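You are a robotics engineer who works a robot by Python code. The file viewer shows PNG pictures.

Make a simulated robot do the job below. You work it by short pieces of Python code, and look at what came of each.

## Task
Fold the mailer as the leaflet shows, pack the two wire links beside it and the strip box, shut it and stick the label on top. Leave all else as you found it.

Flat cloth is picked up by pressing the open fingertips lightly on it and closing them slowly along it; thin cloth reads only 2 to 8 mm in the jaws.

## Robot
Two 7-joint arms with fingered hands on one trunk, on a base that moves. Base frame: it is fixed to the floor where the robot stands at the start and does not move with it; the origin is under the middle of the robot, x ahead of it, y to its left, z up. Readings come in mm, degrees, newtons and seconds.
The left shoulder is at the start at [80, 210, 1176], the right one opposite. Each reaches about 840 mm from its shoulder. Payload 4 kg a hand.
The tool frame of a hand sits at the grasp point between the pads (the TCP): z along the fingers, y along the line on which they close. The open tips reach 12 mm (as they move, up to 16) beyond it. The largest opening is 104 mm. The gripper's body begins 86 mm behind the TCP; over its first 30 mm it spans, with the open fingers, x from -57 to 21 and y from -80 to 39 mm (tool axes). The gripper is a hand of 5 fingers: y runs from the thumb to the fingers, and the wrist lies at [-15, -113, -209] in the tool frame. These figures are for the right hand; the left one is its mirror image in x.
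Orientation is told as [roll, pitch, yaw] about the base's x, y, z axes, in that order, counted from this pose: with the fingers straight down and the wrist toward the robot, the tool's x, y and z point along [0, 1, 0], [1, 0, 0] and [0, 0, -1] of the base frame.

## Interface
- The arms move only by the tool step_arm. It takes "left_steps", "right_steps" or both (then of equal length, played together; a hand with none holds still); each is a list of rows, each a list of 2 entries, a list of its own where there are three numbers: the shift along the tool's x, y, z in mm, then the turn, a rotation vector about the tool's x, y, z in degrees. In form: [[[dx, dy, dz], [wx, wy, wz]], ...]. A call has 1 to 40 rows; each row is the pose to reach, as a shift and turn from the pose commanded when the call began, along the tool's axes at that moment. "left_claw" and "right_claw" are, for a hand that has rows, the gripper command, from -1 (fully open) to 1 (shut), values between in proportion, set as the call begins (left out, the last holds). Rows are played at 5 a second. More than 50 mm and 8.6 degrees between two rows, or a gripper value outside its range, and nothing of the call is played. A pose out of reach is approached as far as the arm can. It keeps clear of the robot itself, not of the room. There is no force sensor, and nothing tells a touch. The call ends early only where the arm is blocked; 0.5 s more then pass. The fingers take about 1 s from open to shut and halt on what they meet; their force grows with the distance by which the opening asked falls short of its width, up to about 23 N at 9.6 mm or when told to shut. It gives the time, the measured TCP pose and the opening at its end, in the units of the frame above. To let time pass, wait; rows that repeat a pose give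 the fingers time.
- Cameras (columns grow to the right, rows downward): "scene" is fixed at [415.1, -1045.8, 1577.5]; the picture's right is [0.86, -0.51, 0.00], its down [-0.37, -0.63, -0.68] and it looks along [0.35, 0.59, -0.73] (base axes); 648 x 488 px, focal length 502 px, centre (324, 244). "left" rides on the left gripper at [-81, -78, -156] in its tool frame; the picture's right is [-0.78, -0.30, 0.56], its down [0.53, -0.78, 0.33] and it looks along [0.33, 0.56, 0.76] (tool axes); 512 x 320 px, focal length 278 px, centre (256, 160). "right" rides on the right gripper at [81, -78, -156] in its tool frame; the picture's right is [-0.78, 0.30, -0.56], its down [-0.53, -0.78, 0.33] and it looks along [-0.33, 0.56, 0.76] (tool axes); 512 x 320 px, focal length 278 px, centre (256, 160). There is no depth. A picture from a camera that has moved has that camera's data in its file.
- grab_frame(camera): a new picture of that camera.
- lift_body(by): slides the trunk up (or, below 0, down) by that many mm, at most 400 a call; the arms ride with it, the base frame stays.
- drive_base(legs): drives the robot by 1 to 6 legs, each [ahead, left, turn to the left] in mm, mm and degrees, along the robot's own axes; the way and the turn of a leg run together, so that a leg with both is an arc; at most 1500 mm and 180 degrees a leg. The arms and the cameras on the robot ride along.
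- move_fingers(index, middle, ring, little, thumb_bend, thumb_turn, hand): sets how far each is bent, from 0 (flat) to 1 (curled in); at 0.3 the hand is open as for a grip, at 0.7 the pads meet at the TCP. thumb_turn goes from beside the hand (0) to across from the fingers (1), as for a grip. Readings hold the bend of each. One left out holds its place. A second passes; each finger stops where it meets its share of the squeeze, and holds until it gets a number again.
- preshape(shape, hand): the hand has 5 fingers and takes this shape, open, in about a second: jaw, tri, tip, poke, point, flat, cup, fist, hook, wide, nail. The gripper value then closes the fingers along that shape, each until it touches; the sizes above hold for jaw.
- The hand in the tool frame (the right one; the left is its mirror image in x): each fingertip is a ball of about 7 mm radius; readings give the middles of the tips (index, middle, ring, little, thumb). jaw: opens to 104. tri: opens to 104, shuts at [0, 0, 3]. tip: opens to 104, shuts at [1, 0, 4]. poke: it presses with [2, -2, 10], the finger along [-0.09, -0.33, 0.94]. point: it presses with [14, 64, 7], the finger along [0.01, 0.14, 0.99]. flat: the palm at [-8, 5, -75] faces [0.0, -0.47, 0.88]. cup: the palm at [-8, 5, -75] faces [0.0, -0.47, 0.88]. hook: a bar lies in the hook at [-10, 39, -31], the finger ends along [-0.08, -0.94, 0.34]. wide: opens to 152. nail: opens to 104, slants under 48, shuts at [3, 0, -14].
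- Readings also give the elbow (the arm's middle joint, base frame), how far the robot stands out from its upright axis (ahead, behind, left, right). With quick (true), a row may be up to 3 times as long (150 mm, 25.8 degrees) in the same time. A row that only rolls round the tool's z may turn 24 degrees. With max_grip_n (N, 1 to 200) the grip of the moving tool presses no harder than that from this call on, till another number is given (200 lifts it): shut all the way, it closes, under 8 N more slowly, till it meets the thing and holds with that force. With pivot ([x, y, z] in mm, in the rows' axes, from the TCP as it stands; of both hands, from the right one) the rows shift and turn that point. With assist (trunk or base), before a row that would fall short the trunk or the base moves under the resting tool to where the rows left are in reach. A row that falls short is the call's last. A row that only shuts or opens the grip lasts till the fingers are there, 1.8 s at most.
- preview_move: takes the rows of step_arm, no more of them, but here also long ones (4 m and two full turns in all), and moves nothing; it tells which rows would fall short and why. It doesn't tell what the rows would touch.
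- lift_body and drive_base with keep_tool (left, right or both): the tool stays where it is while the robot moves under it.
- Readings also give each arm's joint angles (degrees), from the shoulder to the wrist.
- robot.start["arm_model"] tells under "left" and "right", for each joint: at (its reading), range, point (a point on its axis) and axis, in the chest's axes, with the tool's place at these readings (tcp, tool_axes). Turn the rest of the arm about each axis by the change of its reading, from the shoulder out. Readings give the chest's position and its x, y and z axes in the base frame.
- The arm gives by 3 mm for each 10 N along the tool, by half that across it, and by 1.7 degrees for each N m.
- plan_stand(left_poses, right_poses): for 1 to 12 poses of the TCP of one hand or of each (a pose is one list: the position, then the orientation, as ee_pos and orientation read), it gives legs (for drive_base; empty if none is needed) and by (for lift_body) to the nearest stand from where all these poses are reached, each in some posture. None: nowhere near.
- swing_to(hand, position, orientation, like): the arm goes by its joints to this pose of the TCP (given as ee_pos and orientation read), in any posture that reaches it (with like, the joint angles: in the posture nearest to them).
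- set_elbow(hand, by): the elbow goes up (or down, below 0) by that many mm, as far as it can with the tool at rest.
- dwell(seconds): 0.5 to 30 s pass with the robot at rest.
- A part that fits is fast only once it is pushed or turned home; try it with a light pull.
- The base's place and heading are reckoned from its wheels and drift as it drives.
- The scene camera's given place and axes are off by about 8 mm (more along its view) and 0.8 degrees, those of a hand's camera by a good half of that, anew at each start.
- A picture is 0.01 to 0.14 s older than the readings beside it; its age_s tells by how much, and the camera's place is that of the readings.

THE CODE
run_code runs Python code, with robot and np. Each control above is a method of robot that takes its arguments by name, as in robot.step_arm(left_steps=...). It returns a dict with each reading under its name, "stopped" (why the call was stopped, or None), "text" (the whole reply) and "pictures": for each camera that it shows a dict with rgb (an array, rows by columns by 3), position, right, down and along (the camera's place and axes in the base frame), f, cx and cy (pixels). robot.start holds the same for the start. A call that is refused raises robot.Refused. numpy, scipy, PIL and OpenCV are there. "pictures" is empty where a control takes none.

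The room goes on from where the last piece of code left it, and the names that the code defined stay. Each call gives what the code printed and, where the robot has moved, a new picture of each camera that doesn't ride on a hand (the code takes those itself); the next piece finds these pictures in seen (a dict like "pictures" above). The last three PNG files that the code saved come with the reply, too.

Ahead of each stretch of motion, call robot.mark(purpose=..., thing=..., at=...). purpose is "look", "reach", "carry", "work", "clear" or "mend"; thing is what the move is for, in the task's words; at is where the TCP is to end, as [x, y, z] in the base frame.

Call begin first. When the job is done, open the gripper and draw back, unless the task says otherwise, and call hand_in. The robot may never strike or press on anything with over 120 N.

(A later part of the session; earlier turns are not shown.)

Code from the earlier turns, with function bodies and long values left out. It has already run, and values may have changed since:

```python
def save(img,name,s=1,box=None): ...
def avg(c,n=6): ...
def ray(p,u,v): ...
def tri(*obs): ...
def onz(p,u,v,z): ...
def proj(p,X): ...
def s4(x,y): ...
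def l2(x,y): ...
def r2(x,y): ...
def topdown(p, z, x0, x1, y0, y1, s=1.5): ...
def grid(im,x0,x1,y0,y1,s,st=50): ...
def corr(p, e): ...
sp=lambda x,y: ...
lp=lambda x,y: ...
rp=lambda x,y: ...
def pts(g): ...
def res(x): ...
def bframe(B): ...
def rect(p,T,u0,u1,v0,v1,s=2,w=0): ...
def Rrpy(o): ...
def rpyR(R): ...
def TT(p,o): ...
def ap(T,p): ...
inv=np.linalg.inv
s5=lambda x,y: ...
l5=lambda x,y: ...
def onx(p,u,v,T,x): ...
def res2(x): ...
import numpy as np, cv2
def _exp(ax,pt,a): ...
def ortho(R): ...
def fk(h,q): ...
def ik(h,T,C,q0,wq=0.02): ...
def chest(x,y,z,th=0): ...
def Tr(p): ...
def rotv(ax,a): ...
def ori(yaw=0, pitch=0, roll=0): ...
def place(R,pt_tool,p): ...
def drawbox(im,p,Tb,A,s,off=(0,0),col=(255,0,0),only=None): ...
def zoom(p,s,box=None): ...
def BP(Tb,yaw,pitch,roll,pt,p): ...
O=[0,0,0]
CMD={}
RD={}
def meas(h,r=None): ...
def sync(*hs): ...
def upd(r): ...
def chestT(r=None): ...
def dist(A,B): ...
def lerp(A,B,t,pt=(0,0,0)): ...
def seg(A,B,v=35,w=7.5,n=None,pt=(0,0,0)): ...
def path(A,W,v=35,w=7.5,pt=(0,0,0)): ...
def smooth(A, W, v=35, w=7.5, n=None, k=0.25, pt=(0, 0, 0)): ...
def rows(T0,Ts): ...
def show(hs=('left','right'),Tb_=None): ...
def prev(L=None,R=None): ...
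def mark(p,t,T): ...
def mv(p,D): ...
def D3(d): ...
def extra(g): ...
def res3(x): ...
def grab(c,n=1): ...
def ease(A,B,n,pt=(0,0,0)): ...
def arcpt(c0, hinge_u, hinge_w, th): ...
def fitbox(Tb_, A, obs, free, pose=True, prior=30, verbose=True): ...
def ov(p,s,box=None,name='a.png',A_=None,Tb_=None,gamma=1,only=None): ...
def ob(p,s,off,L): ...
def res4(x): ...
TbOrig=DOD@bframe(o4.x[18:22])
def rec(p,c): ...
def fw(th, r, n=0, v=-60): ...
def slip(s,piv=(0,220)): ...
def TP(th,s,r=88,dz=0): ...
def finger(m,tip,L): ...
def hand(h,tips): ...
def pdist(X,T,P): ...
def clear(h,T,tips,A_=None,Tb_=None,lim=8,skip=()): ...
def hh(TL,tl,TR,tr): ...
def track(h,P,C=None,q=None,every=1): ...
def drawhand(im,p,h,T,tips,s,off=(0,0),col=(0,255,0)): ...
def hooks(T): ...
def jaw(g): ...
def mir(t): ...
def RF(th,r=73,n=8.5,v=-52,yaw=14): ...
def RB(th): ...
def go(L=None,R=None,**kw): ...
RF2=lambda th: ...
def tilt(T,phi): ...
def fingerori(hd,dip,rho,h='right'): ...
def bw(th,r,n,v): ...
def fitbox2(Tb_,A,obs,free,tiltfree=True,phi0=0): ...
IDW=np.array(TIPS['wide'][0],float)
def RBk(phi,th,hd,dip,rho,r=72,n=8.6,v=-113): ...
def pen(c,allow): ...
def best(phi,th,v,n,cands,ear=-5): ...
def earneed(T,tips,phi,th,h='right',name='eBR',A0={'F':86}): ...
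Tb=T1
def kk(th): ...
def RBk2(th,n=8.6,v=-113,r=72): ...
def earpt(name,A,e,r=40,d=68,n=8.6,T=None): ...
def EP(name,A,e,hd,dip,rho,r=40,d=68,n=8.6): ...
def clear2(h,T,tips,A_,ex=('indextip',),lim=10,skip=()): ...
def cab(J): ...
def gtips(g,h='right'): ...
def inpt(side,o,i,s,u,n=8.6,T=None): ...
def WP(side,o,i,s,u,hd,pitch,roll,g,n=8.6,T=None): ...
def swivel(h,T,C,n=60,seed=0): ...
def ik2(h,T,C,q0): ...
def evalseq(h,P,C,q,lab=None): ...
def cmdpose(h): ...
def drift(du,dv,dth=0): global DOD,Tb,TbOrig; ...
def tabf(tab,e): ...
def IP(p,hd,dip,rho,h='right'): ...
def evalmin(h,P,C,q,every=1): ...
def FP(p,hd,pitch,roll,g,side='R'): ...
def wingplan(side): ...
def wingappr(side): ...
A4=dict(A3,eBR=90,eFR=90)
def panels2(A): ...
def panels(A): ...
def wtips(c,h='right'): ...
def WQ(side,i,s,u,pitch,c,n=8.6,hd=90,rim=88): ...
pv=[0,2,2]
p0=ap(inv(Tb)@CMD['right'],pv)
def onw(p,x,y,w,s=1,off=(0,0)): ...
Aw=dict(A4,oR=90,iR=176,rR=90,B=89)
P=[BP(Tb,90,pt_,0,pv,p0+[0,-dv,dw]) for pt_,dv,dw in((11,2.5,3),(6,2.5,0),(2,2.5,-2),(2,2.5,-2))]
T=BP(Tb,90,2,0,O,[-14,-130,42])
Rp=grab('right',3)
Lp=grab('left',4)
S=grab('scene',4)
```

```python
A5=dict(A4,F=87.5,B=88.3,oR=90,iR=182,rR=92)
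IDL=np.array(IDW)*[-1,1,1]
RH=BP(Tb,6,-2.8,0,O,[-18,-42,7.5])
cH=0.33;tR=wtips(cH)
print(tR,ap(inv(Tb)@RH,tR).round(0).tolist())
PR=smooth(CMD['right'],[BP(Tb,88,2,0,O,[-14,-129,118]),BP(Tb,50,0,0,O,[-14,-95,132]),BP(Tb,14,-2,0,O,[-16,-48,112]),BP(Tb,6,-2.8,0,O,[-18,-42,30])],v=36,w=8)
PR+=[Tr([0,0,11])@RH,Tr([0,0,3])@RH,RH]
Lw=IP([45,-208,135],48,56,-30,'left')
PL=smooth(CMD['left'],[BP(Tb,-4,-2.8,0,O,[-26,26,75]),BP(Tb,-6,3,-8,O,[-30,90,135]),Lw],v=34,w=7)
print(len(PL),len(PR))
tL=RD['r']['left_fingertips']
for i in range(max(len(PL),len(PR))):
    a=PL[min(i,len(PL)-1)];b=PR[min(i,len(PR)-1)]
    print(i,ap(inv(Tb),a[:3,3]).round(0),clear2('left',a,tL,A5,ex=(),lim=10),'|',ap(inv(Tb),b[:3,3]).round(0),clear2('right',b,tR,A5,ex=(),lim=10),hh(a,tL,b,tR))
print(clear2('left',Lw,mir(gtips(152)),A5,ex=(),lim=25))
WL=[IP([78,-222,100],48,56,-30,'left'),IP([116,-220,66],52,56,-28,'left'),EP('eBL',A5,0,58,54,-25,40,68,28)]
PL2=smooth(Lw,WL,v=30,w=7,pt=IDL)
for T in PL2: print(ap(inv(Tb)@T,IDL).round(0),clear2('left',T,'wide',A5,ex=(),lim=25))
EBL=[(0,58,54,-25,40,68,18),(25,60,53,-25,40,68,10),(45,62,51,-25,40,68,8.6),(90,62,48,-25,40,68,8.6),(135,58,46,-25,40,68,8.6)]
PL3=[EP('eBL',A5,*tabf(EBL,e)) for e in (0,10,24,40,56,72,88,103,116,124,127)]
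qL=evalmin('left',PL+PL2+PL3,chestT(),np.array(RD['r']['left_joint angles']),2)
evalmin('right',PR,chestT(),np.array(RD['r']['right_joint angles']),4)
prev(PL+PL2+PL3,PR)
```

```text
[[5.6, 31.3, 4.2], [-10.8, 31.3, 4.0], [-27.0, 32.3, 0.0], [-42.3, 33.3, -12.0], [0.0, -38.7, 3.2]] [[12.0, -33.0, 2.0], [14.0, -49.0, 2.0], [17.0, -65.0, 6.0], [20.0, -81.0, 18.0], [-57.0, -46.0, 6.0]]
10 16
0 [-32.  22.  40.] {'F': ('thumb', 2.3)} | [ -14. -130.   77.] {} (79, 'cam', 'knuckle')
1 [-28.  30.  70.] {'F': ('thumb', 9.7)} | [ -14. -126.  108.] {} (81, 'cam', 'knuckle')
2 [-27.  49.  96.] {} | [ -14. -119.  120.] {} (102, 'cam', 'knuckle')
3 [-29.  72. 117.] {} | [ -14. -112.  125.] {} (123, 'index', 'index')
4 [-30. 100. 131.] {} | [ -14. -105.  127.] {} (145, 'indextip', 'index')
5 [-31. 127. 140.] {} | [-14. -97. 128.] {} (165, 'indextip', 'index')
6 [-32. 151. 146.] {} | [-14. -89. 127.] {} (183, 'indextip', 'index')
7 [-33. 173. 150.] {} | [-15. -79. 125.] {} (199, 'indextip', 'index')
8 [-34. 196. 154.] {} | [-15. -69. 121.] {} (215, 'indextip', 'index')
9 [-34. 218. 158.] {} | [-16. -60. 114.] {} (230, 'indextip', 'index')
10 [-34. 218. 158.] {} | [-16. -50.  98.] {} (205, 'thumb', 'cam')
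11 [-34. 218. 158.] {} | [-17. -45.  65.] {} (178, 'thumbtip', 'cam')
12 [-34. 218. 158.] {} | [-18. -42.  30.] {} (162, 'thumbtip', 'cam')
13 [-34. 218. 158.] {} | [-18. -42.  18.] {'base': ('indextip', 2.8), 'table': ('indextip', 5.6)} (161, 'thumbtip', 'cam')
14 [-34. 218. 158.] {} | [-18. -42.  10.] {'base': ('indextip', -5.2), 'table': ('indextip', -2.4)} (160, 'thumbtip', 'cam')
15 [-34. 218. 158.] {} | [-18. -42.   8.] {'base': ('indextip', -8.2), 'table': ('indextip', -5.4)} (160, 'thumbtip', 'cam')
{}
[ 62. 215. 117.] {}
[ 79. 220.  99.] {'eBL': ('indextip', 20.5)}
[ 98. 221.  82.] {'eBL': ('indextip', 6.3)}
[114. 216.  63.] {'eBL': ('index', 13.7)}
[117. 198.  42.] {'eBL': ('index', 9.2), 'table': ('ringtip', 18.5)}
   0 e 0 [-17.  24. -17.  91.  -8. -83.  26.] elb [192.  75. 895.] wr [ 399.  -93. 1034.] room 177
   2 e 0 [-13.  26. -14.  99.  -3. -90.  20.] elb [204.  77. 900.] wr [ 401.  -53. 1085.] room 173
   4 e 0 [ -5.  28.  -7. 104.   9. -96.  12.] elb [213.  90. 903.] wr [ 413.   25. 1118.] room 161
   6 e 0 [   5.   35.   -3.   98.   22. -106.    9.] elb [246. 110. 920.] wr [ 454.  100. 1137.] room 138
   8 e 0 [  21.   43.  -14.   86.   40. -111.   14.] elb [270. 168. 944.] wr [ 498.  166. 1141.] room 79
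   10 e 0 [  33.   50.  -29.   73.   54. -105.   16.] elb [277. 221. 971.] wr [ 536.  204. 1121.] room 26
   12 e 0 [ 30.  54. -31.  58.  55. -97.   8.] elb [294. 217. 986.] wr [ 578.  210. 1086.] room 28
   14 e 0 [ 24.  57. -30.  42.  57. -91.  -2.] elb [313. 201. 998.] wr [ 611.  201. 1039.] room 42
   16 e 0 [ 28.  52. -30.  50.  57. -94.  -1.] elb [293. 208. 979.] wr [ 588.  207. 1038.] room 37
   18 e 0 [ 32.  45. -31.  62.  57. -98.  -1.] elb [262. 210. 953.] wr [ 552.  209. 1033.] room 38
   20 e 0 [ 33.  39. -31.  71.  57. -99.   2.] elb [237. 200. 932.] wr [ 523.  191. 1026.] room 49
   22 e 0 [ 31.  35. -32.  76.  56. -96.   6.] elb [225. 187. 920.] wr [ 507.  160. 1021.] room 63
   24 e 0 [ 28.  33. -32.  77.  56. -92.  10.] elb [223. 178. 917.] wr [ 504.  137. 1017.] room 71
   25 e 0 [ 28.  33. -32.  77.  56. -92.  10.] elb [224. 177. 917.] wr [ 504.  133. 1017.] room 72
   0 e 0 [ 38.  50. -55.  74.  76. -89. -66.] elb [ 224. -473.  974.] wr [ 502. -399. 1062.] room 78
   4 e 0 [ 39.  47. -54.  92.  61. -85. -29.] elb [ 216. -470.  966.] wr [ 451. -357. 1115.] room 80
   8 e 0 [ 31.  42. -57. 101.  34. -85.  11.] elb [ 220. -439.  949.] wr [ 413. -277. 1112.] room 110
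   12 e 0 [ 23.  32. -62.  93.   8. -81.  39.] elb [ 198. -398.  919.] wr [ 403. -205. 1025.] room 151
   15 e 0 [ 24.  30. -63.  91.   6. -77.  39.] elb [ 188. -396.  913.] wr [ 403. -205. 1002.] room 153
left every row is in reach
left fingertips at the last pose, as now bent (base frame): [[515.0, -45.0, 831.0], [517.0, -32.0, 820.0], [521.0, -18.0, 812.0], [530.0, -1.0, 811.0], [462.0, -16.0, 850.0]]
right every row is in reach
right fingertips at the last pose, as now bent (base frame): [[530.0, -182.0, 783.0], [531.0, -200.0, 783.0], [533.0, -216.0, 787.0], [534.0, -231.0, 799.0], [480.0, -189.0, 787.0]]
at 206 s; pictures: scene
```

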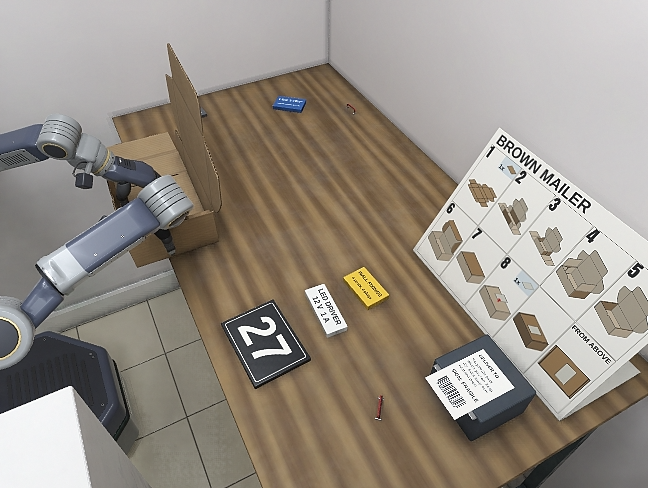

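```python
def tryL(hd,dip,rho,verbose=False):
    Lw=IP([40,-200,118],hd-8,dip,rho,'left')
    PL=smooth(CMD['left'],[BP(Tb,-4,-2.8,0,O,[-26,26,70]),BP(Tb,-4,6,-6,O,[-26,90,122]),Lw],v=34,w=7)
    WL=[IP([78,-216,98],hd-6,dip,rho,'left'),IP([118,-216,66],hd-3,dip,rho,'left'),EP('eBL',A5,0,hd,dip,rho,40,68,34)]
    PL2=smooth(Lw,WL,v=30,w=7,pt=IDL)
    def need(e,h_):
        for n in np.arange(8.6,35,1.):
            c=clear2('left',EP('eBL',A5,e,h_,dip,rho,40,68,n),'wide',dict(A5,eBL=e),lim=0)
            if 'eBL' not in c: return n
    tab=[(e,h_,dip,rho,40,68,need(e,h_)) for e,h_ in((0,hd),(20,hd+3),(40,hd+6),(60,hd+8),(90,58),(135,56))]
    PL3=[EP('eBL',A5,*tabf(tab,e)) for e in (0,10,24,40,56,72,88,103,116,124,127)]
    q=np.array(RD['r']['left_joint angles']);m=[]
    for T in PL+PL2+PL3:
        q,er,J=ik('left',T,chestT(),q);m.append(443-ap(inv(TbOrig),J[[3,5]])[:,1])
    c=[min([v[1] for v in clear2('left',T,'wide',A5,ex=(),lim=30).values()]+[30]) for T in [Lw]+PL2]
    print(hd,dip,rho,'elbow/wrist centre to wall',np.min(m,0).round(0),'min clr',min(c),[t[-1] for t in tab])
    return PL,PL2,tab
for hd,dip,rho in((50,50,-30),(46,48,-30),(46,48,-45),(42,46,-35),(50,52,-50)): tryL(hd,dip,rho)
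```

```text
50 50 -30 elbow/wrist centre to wall [126.  72.] min clr 4.3 [np.float64(22.6), np.float64(12.6), np.float64(8.6), np.float64(8.6), np.float64(8.6), np.float64(8.6)]
46 48 -30 elbow/wrist centre to wall [144.  75.] min clr 4.3 [np.float64(24.6), np.float64(14.6), np.float64(8.6), np.float64(8.6), np.float64(8.6), np.float64(8.6)]
46 48 -45 elbow/wrist centre to wall [143.  78.] min clr 4.3 [np.float64(25.6), np.float64(14.6), np.float64(8.6), np.float64(8.6), np.float64(8.6), np.float64(8.6)]
42 46 -35 elbow/wrist centre to wall [161.  80.] min clr 4.3 [np.float64(27.6), np.float64(15.6), np.float64(9.6), np.float64(8.6), np.float64(8.6), np.float64(8.6)]
50 52 -50 elbow/wrist centre to wall [121.  82.] min clr 4.3 [np.float64(22.6), np.float64(13.6), np.float64(8.6), np.float64(8.6), np.float64(8.6), np.float64(8.6)]
at 206 s; pictures: none, as the robot has not moved
```

```python
Lw=IP([40,-200,120],42,52,-45,'left')
PL=smooth(CMD['left'],[BP(Tb,-4,-2.8,0,O,[-26,26,70]),BP(Tb,-4,6,-6,O,[-26,90,122]),Lw],v=34,w=7,n=13)
for T in PL:
    c=clear2('left',T,tL,A5,ex=(),lim=8)
    if c: print(c)
print(clear2('left',Lw,mir(gtips(152)),A5,ex=(),lim=25),min(hh(PL[min(i,len(PL)-1)],tL,PR[i],tR)[0] for i in range(len(PR))))
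RH=BP(Tb,6,-2.8,0,O,[-18,-42,8.0]);PR=PR[:-3]+[Tr([0,0,11])@RH,Tr([0,0,3])@RH,RH]
mark('reach','mailer base (hold it down) and left back ear',RH)
go(PL,PR,rc=cH)
upd(robot.preshape(shape='wide',hand='left'))
show()
Rp=grab('right',2);Lp=grab('left',3);S=grab('scene',4)
ov(S,4,(60,20,280,350),'a.png',A5,Tb)
ov(Rp,2.5,None,'b.png',A5,Tb)
ov(Lp,2.5,None,'c.png',A5,Tb)
```

```text
{'F': ('thumb', 0.1)}
{'F': ('thumb', 5.8)}
{} 72
left tcp(box) [-40.4 218.7 131.4] err [0.2 1.2 0.1] [ 0.1 -0.   0. ] gap 150.1 wide bend [0.15, 0.17, 0.15, 0.03, 0.0, 1.0]
   tips tool [[-6.3, 82.4, -14.5], [10.9, 82.0, -12.9], [27.9, 79.6, -15.5], [46.1, 75.4, -35.3], [0.9, -82.2, -13.2]]
   tips box [[41.1, 201.5, 121.4], [41.1, 216.4, 112.7], [40.8, 233.2, 108.2], [45.2, 258.1, 118.4], [-112.0, 241.7, 167.2]]
   q [12.1, 39.0, 5.0, 85.6, 29.4, -113.8, -4.0] elbow [265.4, 127.9, 927.9]
right tcp(box) [-15.9 -39.8  14.5] err [2.1 2.2 6.5] [ 0.3 -1.3 -0.2] gap 50.1 wide bend [0.51, 0.51, 0.51, 0.51, 0.52, 1.0]
   tips tool [[6.2, 30.7, 3.2], [-11.5, 31.9, 4.1], [-27.1, 32.6, 0.0], [-42.1, 35.3, -11.7], [-0.6, -32.9, 2.5]]
   tips box [[13.9, -30.6, 10.5], [16.9, -48.1, 9.5], [19.3, -63.5, 13.6], [23.8, -78.2, 25.1], [-48.6, -43.8, 12.9]]
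   q [25.8, 31.7, -66.6, 92.5, 6.5, -77.3, 41.9] elbow [191.9, -404.9, 916.3]
clock 210.4 chest [1.8, -101.2, 1176.6]
at 210 s; pictures: scene, a.png, b.png, c.png
```

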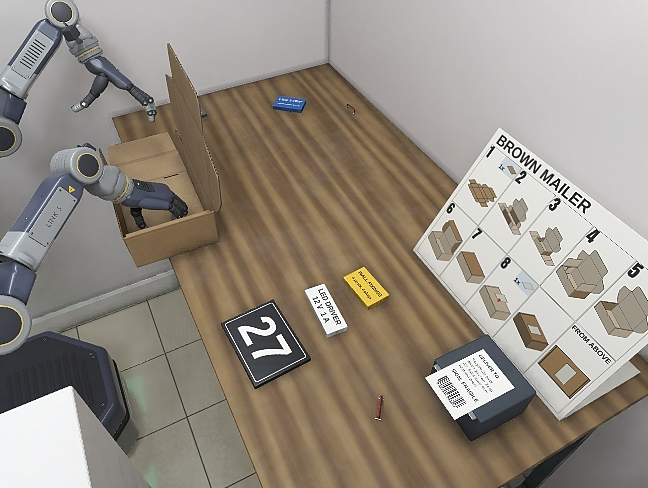

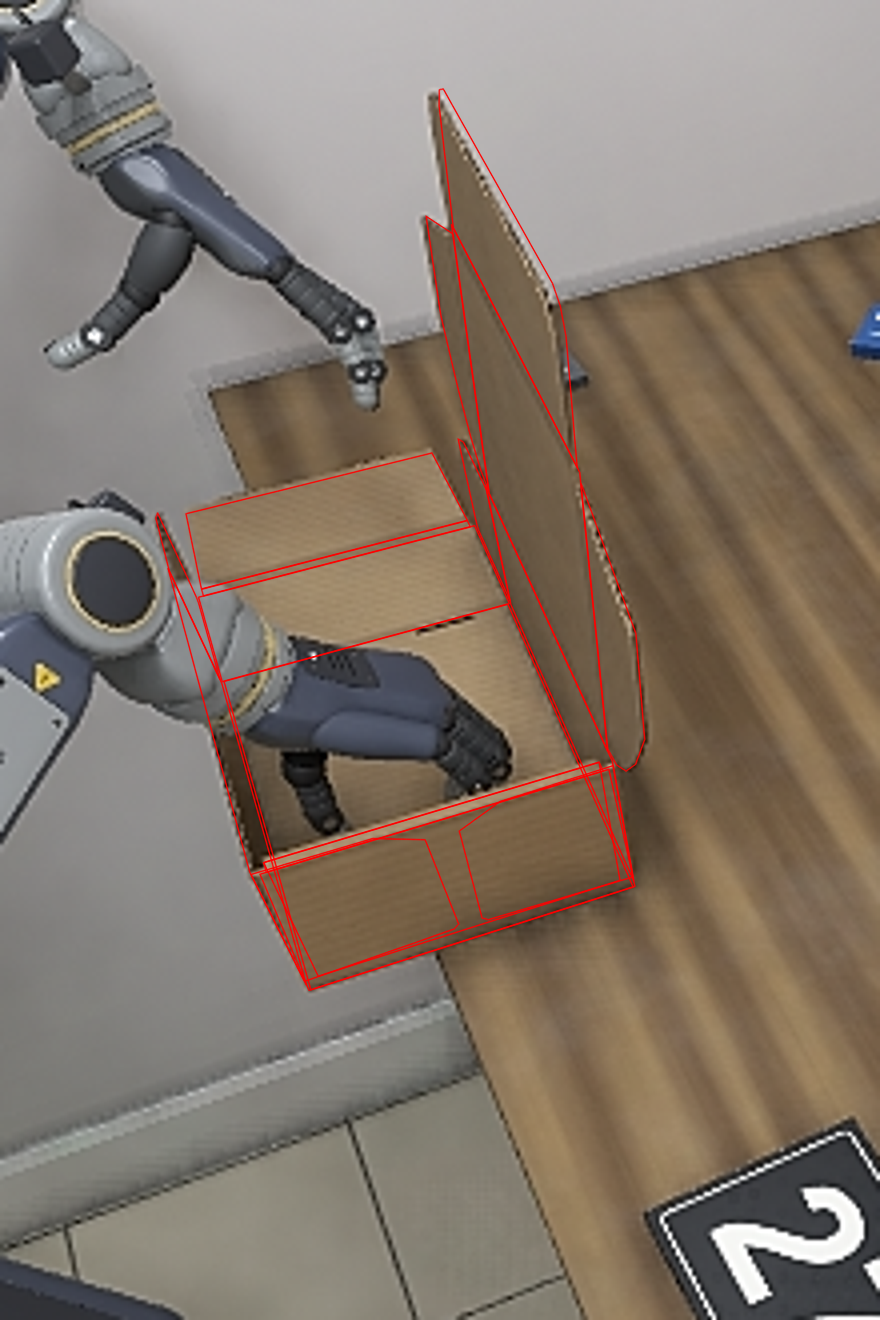

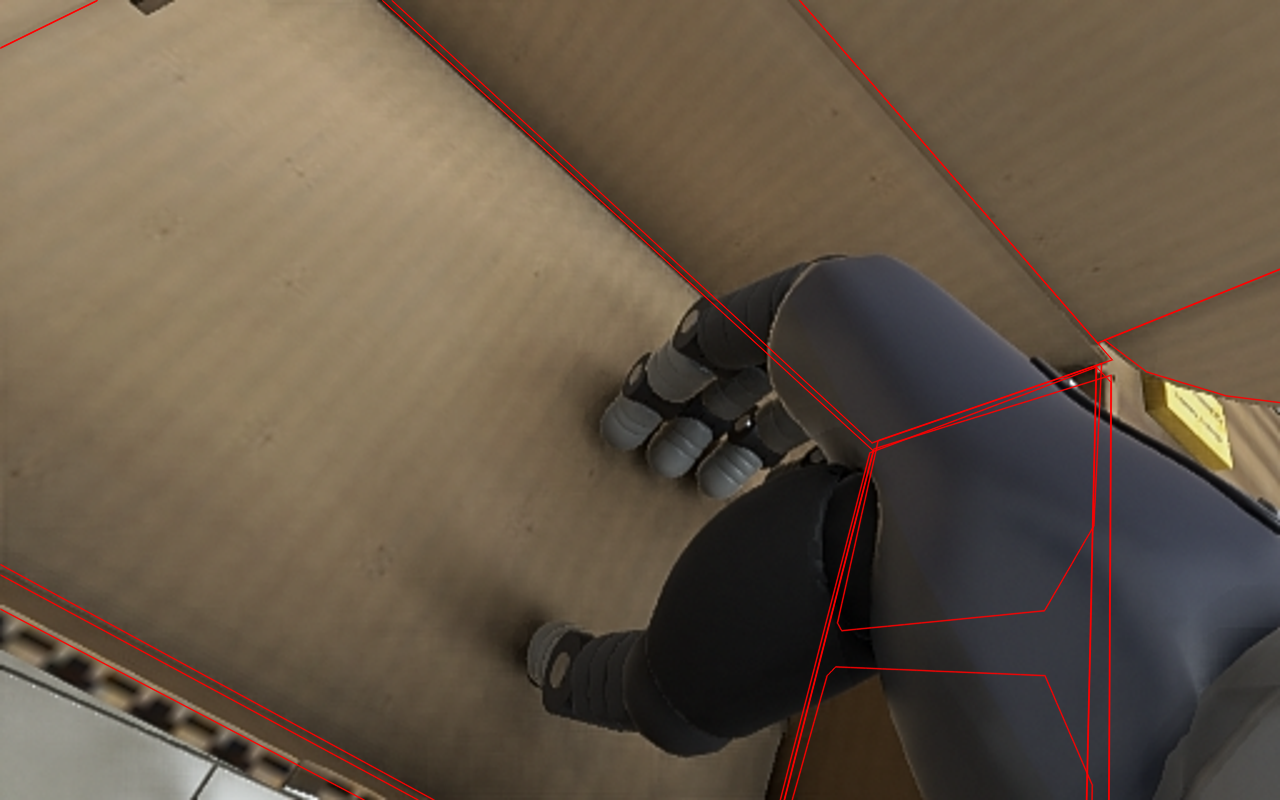

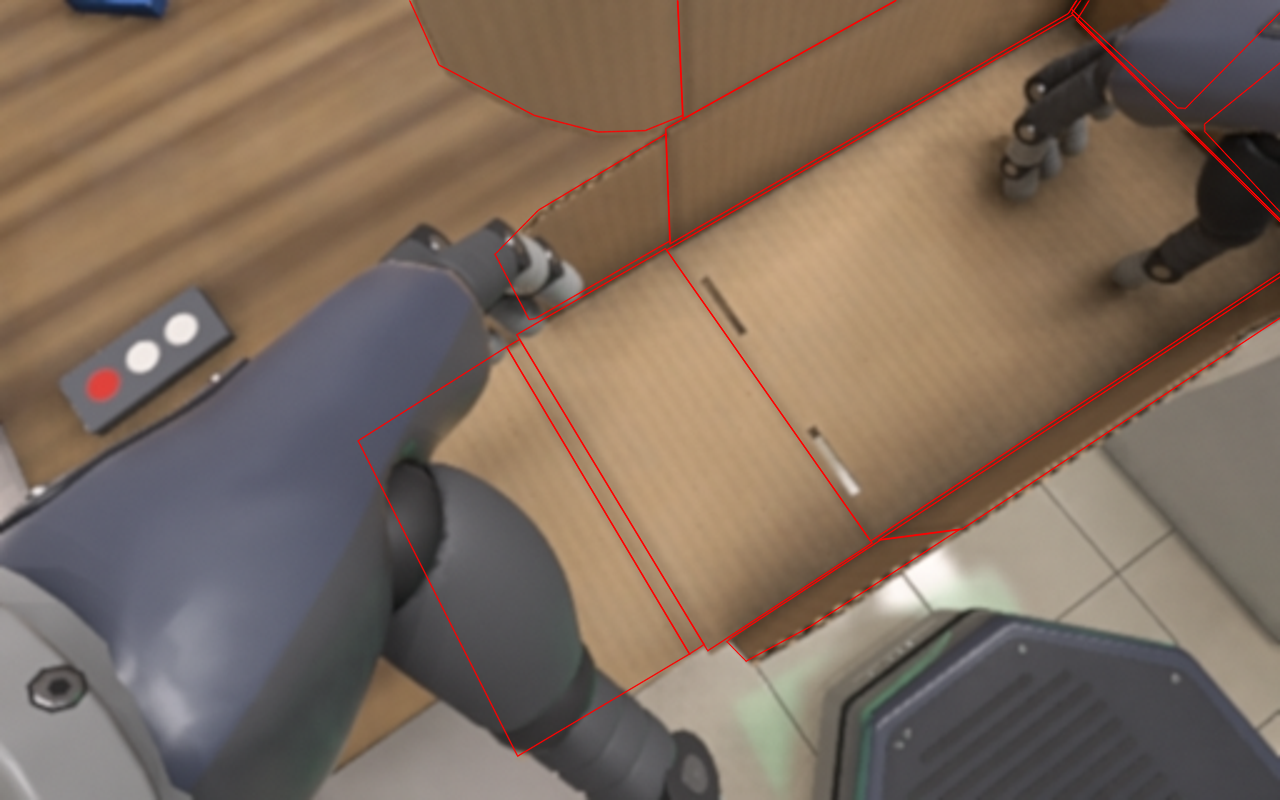

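```python
def wallroom(P,q=None,every=3):
    q=np.array(RD['r']['left_joint angles']) if q is None else q;m=[]
    for i,T in enumerate(P):
        q,er,J=ik('left',T,chestT(),q);d=443-ap(inv(TbOrig),J[[3,5]])[:,1];m.append(d)
        if every and (i%every==0 or er>2): print('  ',i,round(er),q.round(0),'elb',J[3].round(0),d.round(0))
    print('min elbow, wrist to wall',np.min(m,0).round(0));return q
WL=[IP([80,-219,105],44,52,-45,'left'),IP([121,-219,70],47,52,-45,'left'),EP('eBL',A5,0,50,52,-45,40,68,34)]
PL2=smooth(CMD['left'],WL,v=32,w=7,pt=IDL)
EBL=[(0,50,52,-45,40,68,22.6),(20,53,52,-40,40,68,13.4),(40,56,51,-33,40,68,8.8),(60,58,50,-27,40,68,8.6),(90,58,48,-25,40,68,8.6),(135,56,46,-25,40,68,8.6)]
es=(0,11,26,42,58,74,90,105,117,125,127.5,127.5)
PL3=[EP('eBL',A5,*tabf(EBL,e)) for e in es]
for T in PL2: print(ap(inv(Tb)@T,IDL).round(0),clear2('left',T,'wide',A5,ex=(),lim=12))
print([clear2('left',T,'wide',dict(A5,eBL=e),lim=5) for T,e in zip(PL3,es)],min(hh(T,'wide',meas('right'),RD['r']['right_fingertips'])[0] for T in PL3))
A6=dict(A5,eBL=86)
EFL=[(0,26,46,-28,40,68,8.6),(30,38,46,-26,40,68,8.6),(60,53,46,-25,40,68,8.6),(90,68,47,-20,40,68,8.6),(130,82,47,-12,40,66,8.6)]
PL4=[EP('eBL',A5,*tabf(EBL,e)) for e in (116,103,92,82,74)]
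W=[IP([-5,-190,45],48,48,-25,'left'),IP([-62,-238,50],28,47,-25,'left'),IP([-120,-236,48],22,46,-28,'left'),EP('eFL',A6,0,26,46,-28,40,68,20)]
PL4+=smooth(PL4[-1],W,v=36,w=7,pt=IDL)
for T in PL4[4:]: print(ap(inv(Tb)@T,IDL).round(0),clear2('left',T,'wide',A6,ex=(),lim=15))
es2=[0,12,27,43,59,75,90,104,116,124,126.5,126.5]
PL5=[EP('eFL',A6,*tabf(EFL,e)) for e in es2]
print([clear2('left',T,'wide',dict(A6,eFL=e),lim=5) for T,e in zip(PL5,es2)],min(hh(T,'wide',meas('right'),RD['r']['right_fingertips'])[0] for T in PL5))
q=wallroom(PL2+PL3+PL4+PL5)
prev(PL2+PL3+PL4+PL5)
```

```text
[ 62. 210. 112.] {}
[ 84. 217. 100.] {}
[104. 219.  85.] {'eBL': ('indextip', 10.7)}
[120. 214.  64.] {}
[123. 198.  42.] {'eBL': ('index', 11.0)}
[{'eBL': ('index', 0.3)}, {'eBL': ('index', 0.9)}, {'eBL': ('index', 1.1)}, {'eBL': ('index', 2.4)}, {}, {}, {}, {}, {}, {}, {}, {}] 106
[ 26. 157.  45.] {'eBL': ('indextip', 14.0)}
[  8. 176.  45.] {}
[-11. 194.  46.] {}
[-29. 210.  47.] {}
[-49. 225.  49.] {}
[-79. 236.  49.] {}
[-111.  232.   48.] {}
[-110.  198.   42.] {'eFL': ('indextip', 11.4)}
[{}, {}, {}, {}, {}, {}, {}, {}, {}, {}, {}, {}] 122
   0 0 [  17.   42.   -2.   77.   33. -109.   -5.] elb [273. 151. 942.] [154.  89.]
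   3 0 [ 17.  51.  -7.  52.  35. -96. -15.] elb [304. 162. 973.] [141.  81.]
   6 0 [ 18.  46.  -7.  57.  36. -97. -16.] elb [286. 158. 954.] [146.  87.]
   9 0 [  21.   36.  -10.   71.   43. -104.   -3.] elb [243. 158. 923.] [149.  94.]
   12 0 [ 19.  30. -13.  79.  46. -99.   5.] elb [217. 146. 907.] [162. 137.]
   15 0 [ 16.  29. -14.  79.  46. -96.   8.] elb [217. 139. 906.] [169. 161.]
   18 0 [  19.   30.  -13.   79.   46. -100.    5.] elb [217. 147. 907.] [162. 135.]
   21 0 [  25.   34.  -17.   75.   47. -102.    2.] elb [230. 166. 917.] [142. 106.]
   24 0 [  36.   17.  -15.   98.   43. -102.   12.] elb [145. 146. 884.] [166.  79.]
   27 0 [  43.   -6.  -10.  120.   38. -100.   11.] elb [ 50.  76. 880.] [242.  93.]
   30 0 [ 39.  -0. -14. 114.  38. -99.  12.] elb [ 71.  97. 877.] [220. 107.]
   33 0 [  37.   20.  -21.   93.   49. -103.    4.] elb [158. 159. 889.] [152.  87.]
   36 0 [  35.   35.  -35.   77.   62. -103.    4.] elb [218. 198. 920.] [111. 117.]
   39 0 [  35.   39.  -44.   73.   69. -102.    6.] elb [234. 212. 934.] [ 95. 138.]
min elbow, wrist to wall [92. 78.]
left every row is in reach
left fingertips at the last pose, as now bent (base frame): [[507.0, -49.0, 826.0], [509.0, -37.0, 814.0], [513.0, -23.0, 804.0], [527.0, 1.0, 807.0], [396.0, 51.0, 894.0]]
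at 210 s; pictures: scene
```

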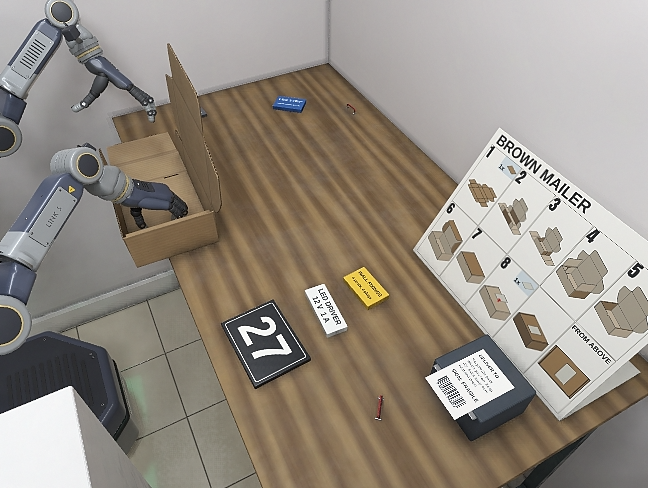

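```python
mark('reach','left back ear',PL2[-1])
r=go(PL2)
mark('work','left back ear (fold in)',PL3[-1])
r=go(PL3+PL4[:5])
show()
Rp=grab('right',2);Lp=grab('left',3);S=grab('scene',4)
ov(S,5,(60,100,260,300),'a.png',A6,Tb)
ov(Lp,2.5,None,'c.png',A6,Tb)
```

```text
left tcp(box) [-52.  178.7  63.3] err [ 0.1 -0.1  0.6] [ 0.1 -0.1  0.1] gap 151.9 wide bend [0.14, 0.16, 0.13, 0.0, 0.0, 1.0]
   tips tool [[-5.8, 83.8, -15.5], [10.7, 83.8, -12.2], [27.4, 83.5, -17.3], [46.1, 77.8, -37.6], [-0.4, -84.7, -14.2]]
   tips box [[29.1, 158.0, 46.3], [27.7, 169.7, 34.2], [30.1, 185.9, 28.2], [34.9, 213.1, 33.9], [-120.0, 209.9, 105.6]]
   q [9.2, 32.7, 7.4, 76.0, 34.6, -107.5, -5.0] elbow [236.1, 114.8, 914.7]
right tcp(box) [-15.7 -40.4  16.2] err [2.3 1.6 8.2] [ 0.3 -1.3 -0.1] gap 50.5 wide bend [0.5, 0.5, 0.51, 0.51, 0.52, 1.0]
   tips tool [[6.1, 31.7, 4.7], [-10.9, 32.5, 3.3], [-27.1, 32.6, 0.0], [-42.1, 35.3, -11.7], [-0.6, -32.9, 2.5]]
   tips box [[15.0, -31.1, 10.7], [17.6, -47.9, 12.0], [19.5, -64.0, 15.3], [24.0, -78.7, 26.8], [-48.4, -44.4, 14.6]]
   q [25.8, 31.8, -66.6, 92.5, 6.5, -77.2, 41.8] elbow [191.9, -404.9, 916.3]
clock 216.3 chest [1.9, -101.0, 1176.6]
at 216 s; pictures: scene, a.png, c.png
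```

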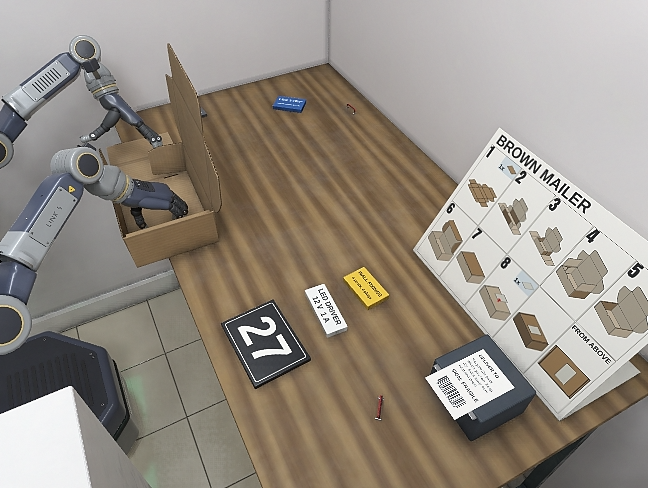

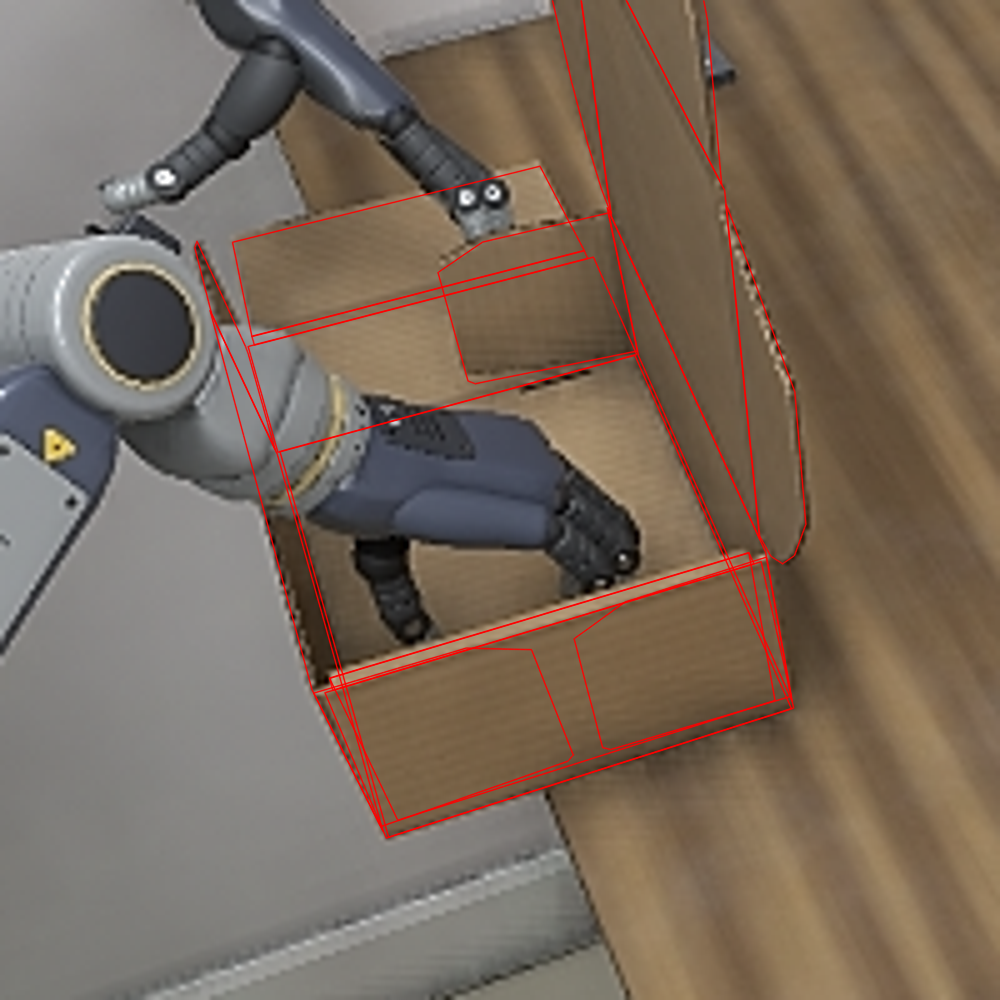

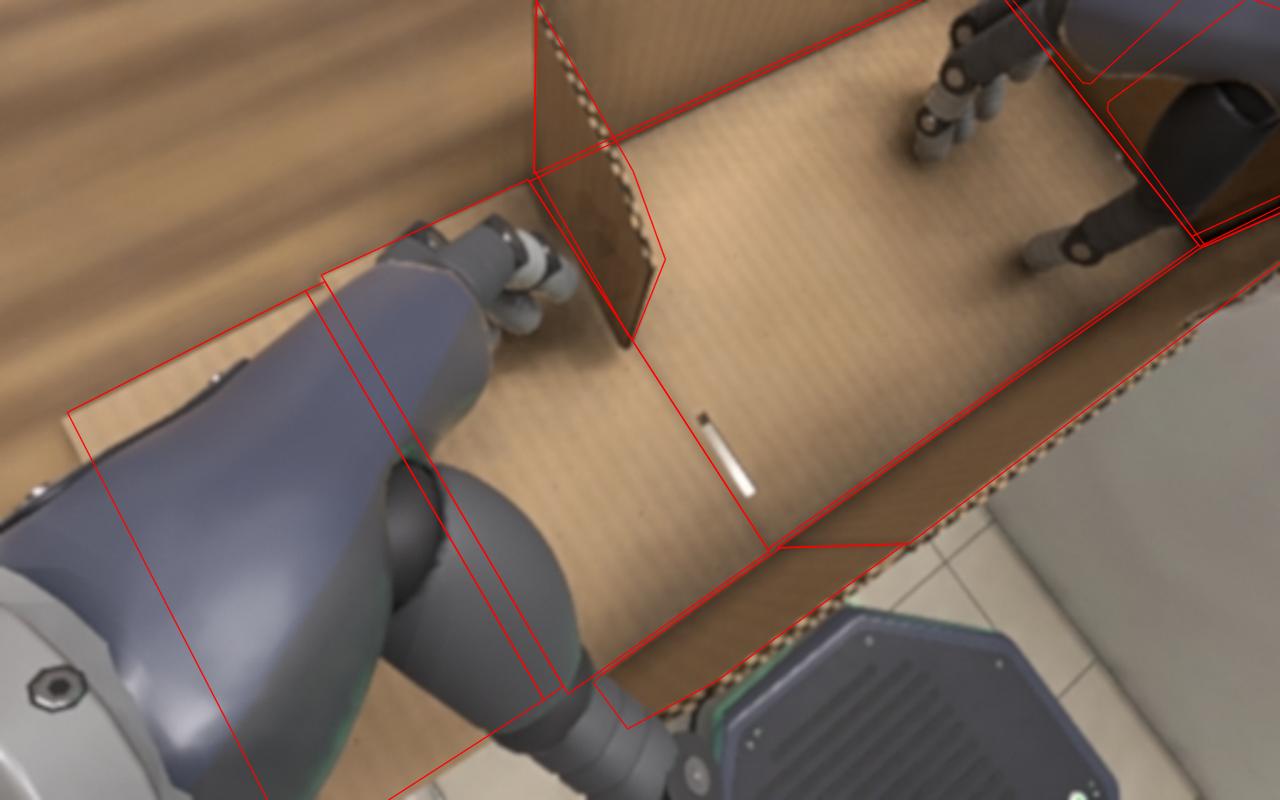

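```python
A6=dict(A5,eBL=83)
EFL=[(0,26,46,-28,40,68,8.6),(30,38,46,-26,40,68,8.6),(60,50,46,-25,40,68,8.6),(90,62,47,-18,40,68,8.6),(130,73,47,-8,40,66,8.6)]
es2=[0,12,27,43,59,75,90,104,117,125,128.5,128.5]
PL5=[EP('eFL',A6,*tabf(EFL,e)) for e in es2]
print([clear2('left',T,'wide',dict(A6,eFL=e),lim=8) for T,e in zip(PL5,es2)])
q=wallroom(PL4[5:]+PL5,every=0)
mark('reach','left front ear',PL4[-1])
r=go(PL4[5:])
mark('work','left front ear (fold in)',PL5[-1])
r=go(PL5+[EP('eFL',A6,*tabf(EFL,e)) for e in (117,104,92,82,73)])
show(('left',))
Lp=grab('left',3);S=grab('scene',4)
A7=dict(A6,eFL=85)
ov(S,5,(60,100,260,300),'a.png',A7,Tb)
ov(Lp,2.5,None,'c.png',A7,Tb)
```

```text
[{'eFL': ('middletip', 6.8)}, {}, {}, {}, {}, {}, {}, {}, {}, {}, {'eFL': ('middletip', 7.8)}, {'eFL': ('middletip', 7.8)}]
min elbow, wrist to wall [123.  78.]
left tcp(box) [-107.2  173.2   64.2] err [-0.2  0.2  0.7] [-0.2 -0.1 -0.2] gap 151.3 wide bend [0.14, 0.16, 0.13, 0.0, 0.0, 1.0]
   tips tool [[-5.8, 82.5, -14.4], [10.7, 83.8, -12.2], [27.4, 83.5, -17.3], [46.1, 77.8, -37.6], [-0.4, -84.7, -14.2]]
   tips box [[-26.4, 158.9, 46.9], [-27.3, 169.8, 34.4], [-26.6, 185.7, 27.2], [-24.4, 213.6, 31.0], [-177.4, 200.6, 105.4]]
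   q [9.5, 21.3, 11.0, 90.5, 39.1, -110.0, 0.3] elbow [183.3, 107.9, 892.2]
clock 222.1 chest [2.4, -102.1, 1176.8]
at 222 s; pictures: scene, a.png, c.png
```

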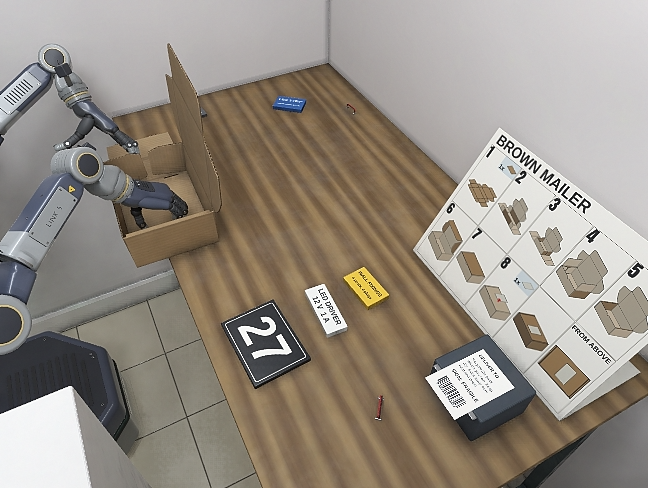

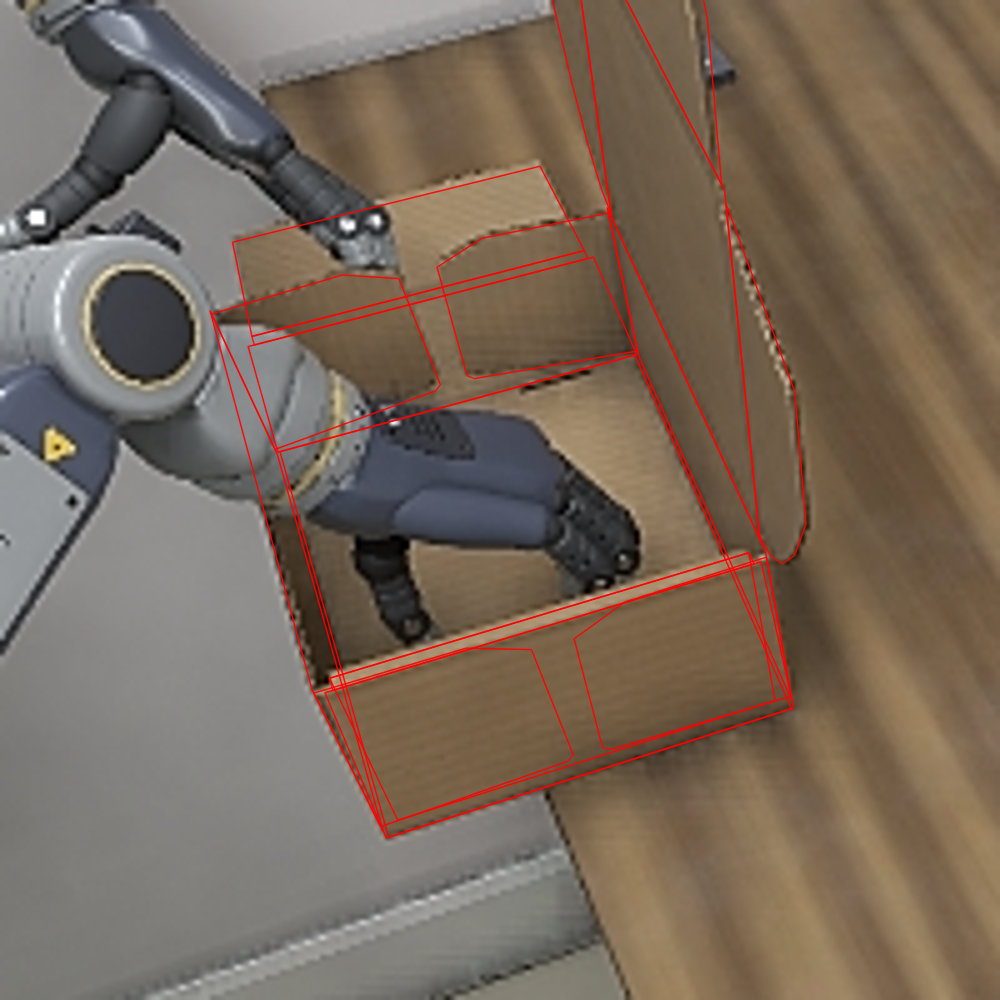

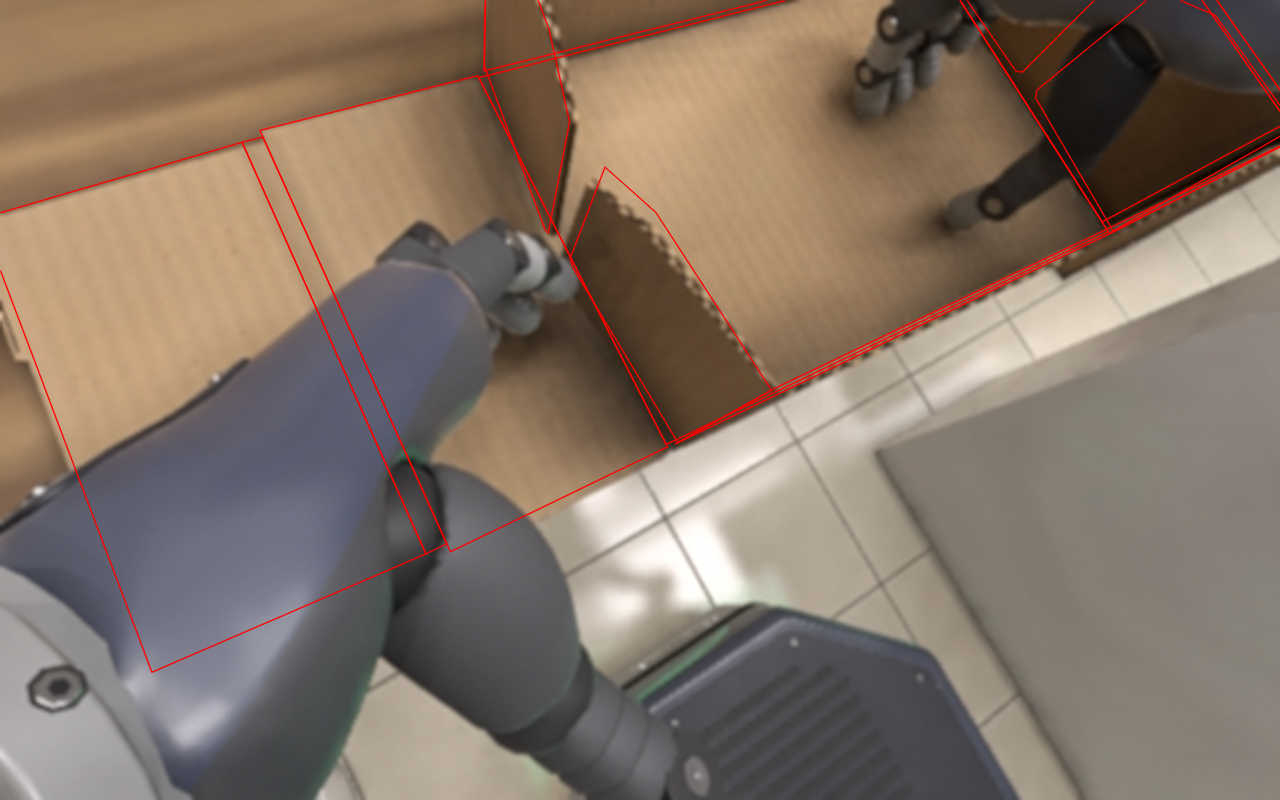

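```python
A7=dict(A6,eFL=81)
ptL=gtips(152,'left')[0]
PaL=smooth(CMD['left'],[FP([-52,-180,52],20,8,22,152,'L'),FP([-110,-222,38],9,19,8,152,'L'),FP([-120,-266,-10],7,30,0,152,'L'),FP([-96,-280,-22],7,33,0,152,'L')],v=38,w=7.8,pt=ptL)
PbL=[FP([-78,-280,-22],7,33,0,152,'L'),FP([-63,-280,-20],7,33,0,152,'L')]
T1L=[(1,3,53,-62,7,33,0,152,15),(6,10,54,-61,8,33,0,152,12),(14,15,55,-60,9,32,0,152,10),(24,17,56,-58,12,31,0,152,9),(35,17,57,-56,16,30,0,152,8.6),(46,17,58,-52,21,30,0,152,8.6)]
T2L=[(55,19,58,-48,27,32,0,136,8.6),(63,20,58,-43,34,34,0,116,8.6),(71,20,58,-38,42,36,0,96,8.6),(79,20,58,-34,50,36,0,76,8.6),(86,22,58,-30,58,35,0,70,8.6),(90,28,58,-27,66,33,0,70,8.6),(90,43,58,-24,74,31,0,70,8.6),(90,59,58,-22,81,29,0,70,8.6),(90,75,58,-20,86,27,0,70,8.6),(90,89,58,-20,88,24,0,70,8.6),(90,100,58,-20,88,22,0,70,8.6),(90,106,58,-20,88,21,0,70,8.6)]
for T in PaL+PbL: print(ap(inv(Tb)@T,ptL).round(0),clear2('left',T,'wide',A7,ex=(),lim=15))
tRm=RD['r']['right_fingertips']
for w in T1L+T2L:
    T=WP('L',*w);Aw=dict(A7,oL=w[0],iL=w[1],rL=w[1]*0.7)
    if w[0]>60: Aw.update(eBL=90,eFL=90)
    print(w[:2],clear2('left',T,gtips(w[7],'left'),Aw,lim=8),hh(T,gtips(w[7],'left'),meas('right'),tRm)[0],clear2('right',meas('right'),tRm,Aw,lim=25,skip=('base','table','F','iR','rR','eFR','eBR','oR')))
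PP=PaL+PbL+[WP('L',*w) for w in T1L+T2L]
q=wallroom(PP,every=2)
prev(PP)
```

```text
[-31. 162.  47.] {'eFL': ('indextip', 14.3)}
[-36. 167.  48.] {}
[-41. 171.  49.] {}
[-48. 176.  50.] {}
[-58. 184.  49.] {}
[-72. 194.  47.] {}
[-90. 208.  43.] {}
[-105.  223.   33.] {}
[-115.  242.   16.] {}
[-115.  263.   -7.] {}
[-96. 280. -22.] {}
[-78. 280. -22.] {'iL': ('middle', 8.9)}
[-63. 280. -20.] {'iL': ('middle', 0.2), 'table': ('ringtip', 13.5)}
(1, 3) {'iL': ('middle', -4.1)} 268 {}
(6, 10) {'iL': ('middle', -3.7)} 259 {}
(14, 15) {'iL': ('index', -2.9)} 244 {}
(24, 17) {'iL': ('index', -2.1)} 231 {}
(35, 17) {'iL': ('index', -0.1)} 209 {}
(46, 17) {'iL': ('index', 3.2)} 185 {}
(55, 19) {'iL': ('index', 6.4)} 161 {}
(63, 20) {} 142 {}
(71, 20) {} 124 {}
(79, 20) {} 106 {}
(86, 22) {} 91 {}
(90, 28) {'iL': ('middletip', 6.3)} 80 {}
(90, 43) {'iL': ('middletip', 4.1)} 73 {}
(90, 59) {'iL': ('middletip', 2.5)} 70 {}
(90, 75) {'iL': ('middletip', 1.8)} 70 {}
(90, 89) {'oL': ('thumbtip', 5.4), 'iL': ('middletip', 1.9)} 72 {}
(90, 100) {'oL': ('thumbtip', 5.3), 'iL': ('middletip', 2.0)} 75 {}
(90, 106) {'oL': ('thumbtip', 6.1), 'iL': ('middletip', 2.0)} 78 {}
   0 0 [  13.   17.    8.   94.   40. -106.   -5.] elb [162. 113. 885.] [198.  98.]
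   2 0 [ 15.   9.   8. 101.  41. -98. -19.] elb [121. 108. 878.] [206.  95.]
   4 0 [ 17.  -1.  10. 107.  45. -87. -35.] elb [ 68.  95. 877.] [222.  94.]
   6 0 [ 20. -17.  11. 114.  49. -69. -48.] elb [-10.  70. 896.] [252. 105.]
   8 0 [ 24. -29.  11. 109.  66. -50. -74.] elb [-59.  41. 924.] [283. 111.]
   10 0 [  30.  -22.   11.   90.   86.  -48. -101.] elb [-25.  42. 906.] [280.  91.]
   12 0 [ 28. -18.   8.  88.  83. -44. -97.] elb [ -8.  55. 897.] [267.  92.]
   14 0 [ 28. -18.  10.  95.  77. -47. -88.] elb [ -8.  55. 897.] [266.  84.]
   16 0 [ 26. -17.  11. 107.  65. -55. -73.] elb [ -3.  59. 895.] [262.  82.]
   18 0 [ 25. -10.  11. 113.  60. -68. -64.] elb [ 25.  74. 885.] [246.  79.]
   20 0 [ 23.   0.  10. 110.  64. -78. -64.] elb [ 75.  95. 877.] [222.  73.]
   22 0 [ 20.  13.   6. 100.  69. -87. -65.] elb [137. 116. 880.] [197.  75.]
   24 0 [ 17.  25.   2.  87.  70. -95. -69.] elb [195. 129. 896.] [180.  90.]
   26 0 [  15.   35.   -4.   72.   70. -101.  -76.] elb [243. 137. 919.] [169. 114.]
   28 0 [  14.   39.  -10.   64.   69. -101.  -82.] elb [262. 141. 932.] [164. 140.]
   30 0 [ 14.  39. -11.  63.  66. -99. -82.] elb [260. 140. 931.] [165. 148.]
min elbow, wrist to wall [164.  70.]
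left every row is in reach
left fingertips at the last pose, as now bent (base frame): [[513.0, -111.0, 898.0], [530.0, -113.0, 897.0], [546.0, -112.0, 900.0], [565.0, -102.0, 918.0], [529.0, 44.0, 839.0]]
at 222 s; pictures: scene
```

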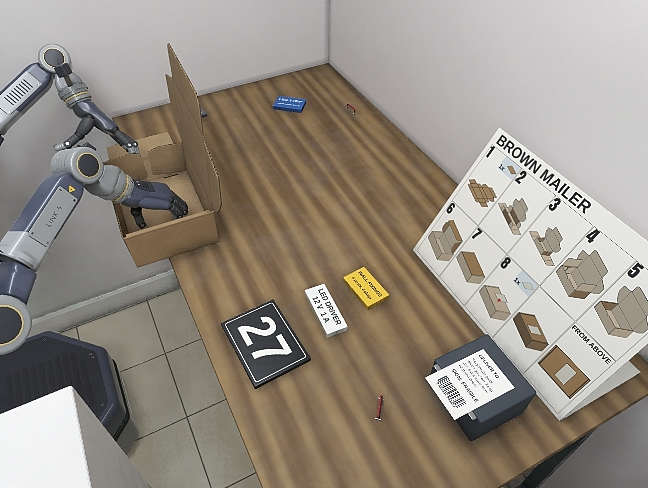

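```python
mark('reach','left side wall',PbL[-1])
r=go(PaL+PbL)
if not r['stopped']:
    mark('work','left side wall (raise)',WP('L',*T2L[5]))
    go([WP('L',*w) for w in T1L])
show()
Lp=grab('left',2);S=grab('scene',3)
Aw=dict(A7,oL=46,iL=17)
ov(S,5,(60,80,260,300),'a.png',Aw,Tb)
ov(Lp,2.5,None,'c.png',Aw,Tb)
```

```text
left tcp(box) [-109.9  262.8   66.4] err [0.4 1.5 0.8] [ 0.2  0.  -0.1] gap 151.8 wide bend [0.14, 0.16, 0.13, 0.0, 0.0, 1.0]
   tips tool [[-6.1, 81.8, -14.2], [11.4, 83.1, -13.7], [27.4, 83.5, -17.3], [46.1, 77.8, -37.6], [-0.4, -84.7, -14.2]]
   tips box [[-52.6, 234.0, 119.5], [-45.0, 249.8, 119.7], [-40.6, 265.3, 123.1], [-47.9, 288.1, 137.9], [-185.1, 291.5, 36.5]]
   q [15.0, -10.7, 19.7, 113.0, 61.1, -66.5, -63.5] elbow [21.5, 82.1, 886.2]
right tcp(box) [-15.5 -40.4  16.2] err [2.5 1.6 8.2] [ 0.4 -1.5 -0.1] gap 50.3 wide bend [0.51, 0.5, 0.51, 0.51, 0.52, 1.0]
   tips tool [[6.4, 31.7, 3.6], [-10.9, 32.5, 3.3], [-27.1, 32.6, 0.0], [-42.1, 35.3, -11.7], [-0.6, -32.9, 2.5]]
   tips box [[15.3, -30.8, 11.9], [17.8, -47.9, 12.1], [19.7, -64.0, 15.4], [24.2, -78.7, 26.9], [-48.2, -44.4, 14.4]]
   q [25.6, 31.9, -66.5, 92.3, 6.6, -77.1, 41.8] elbow [194.0, -407.2, 920.5]
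clock 226.9 chest [1.8, -102.1, 1176.8]
at 227 s; pictures: scene, a.png, c.png
```

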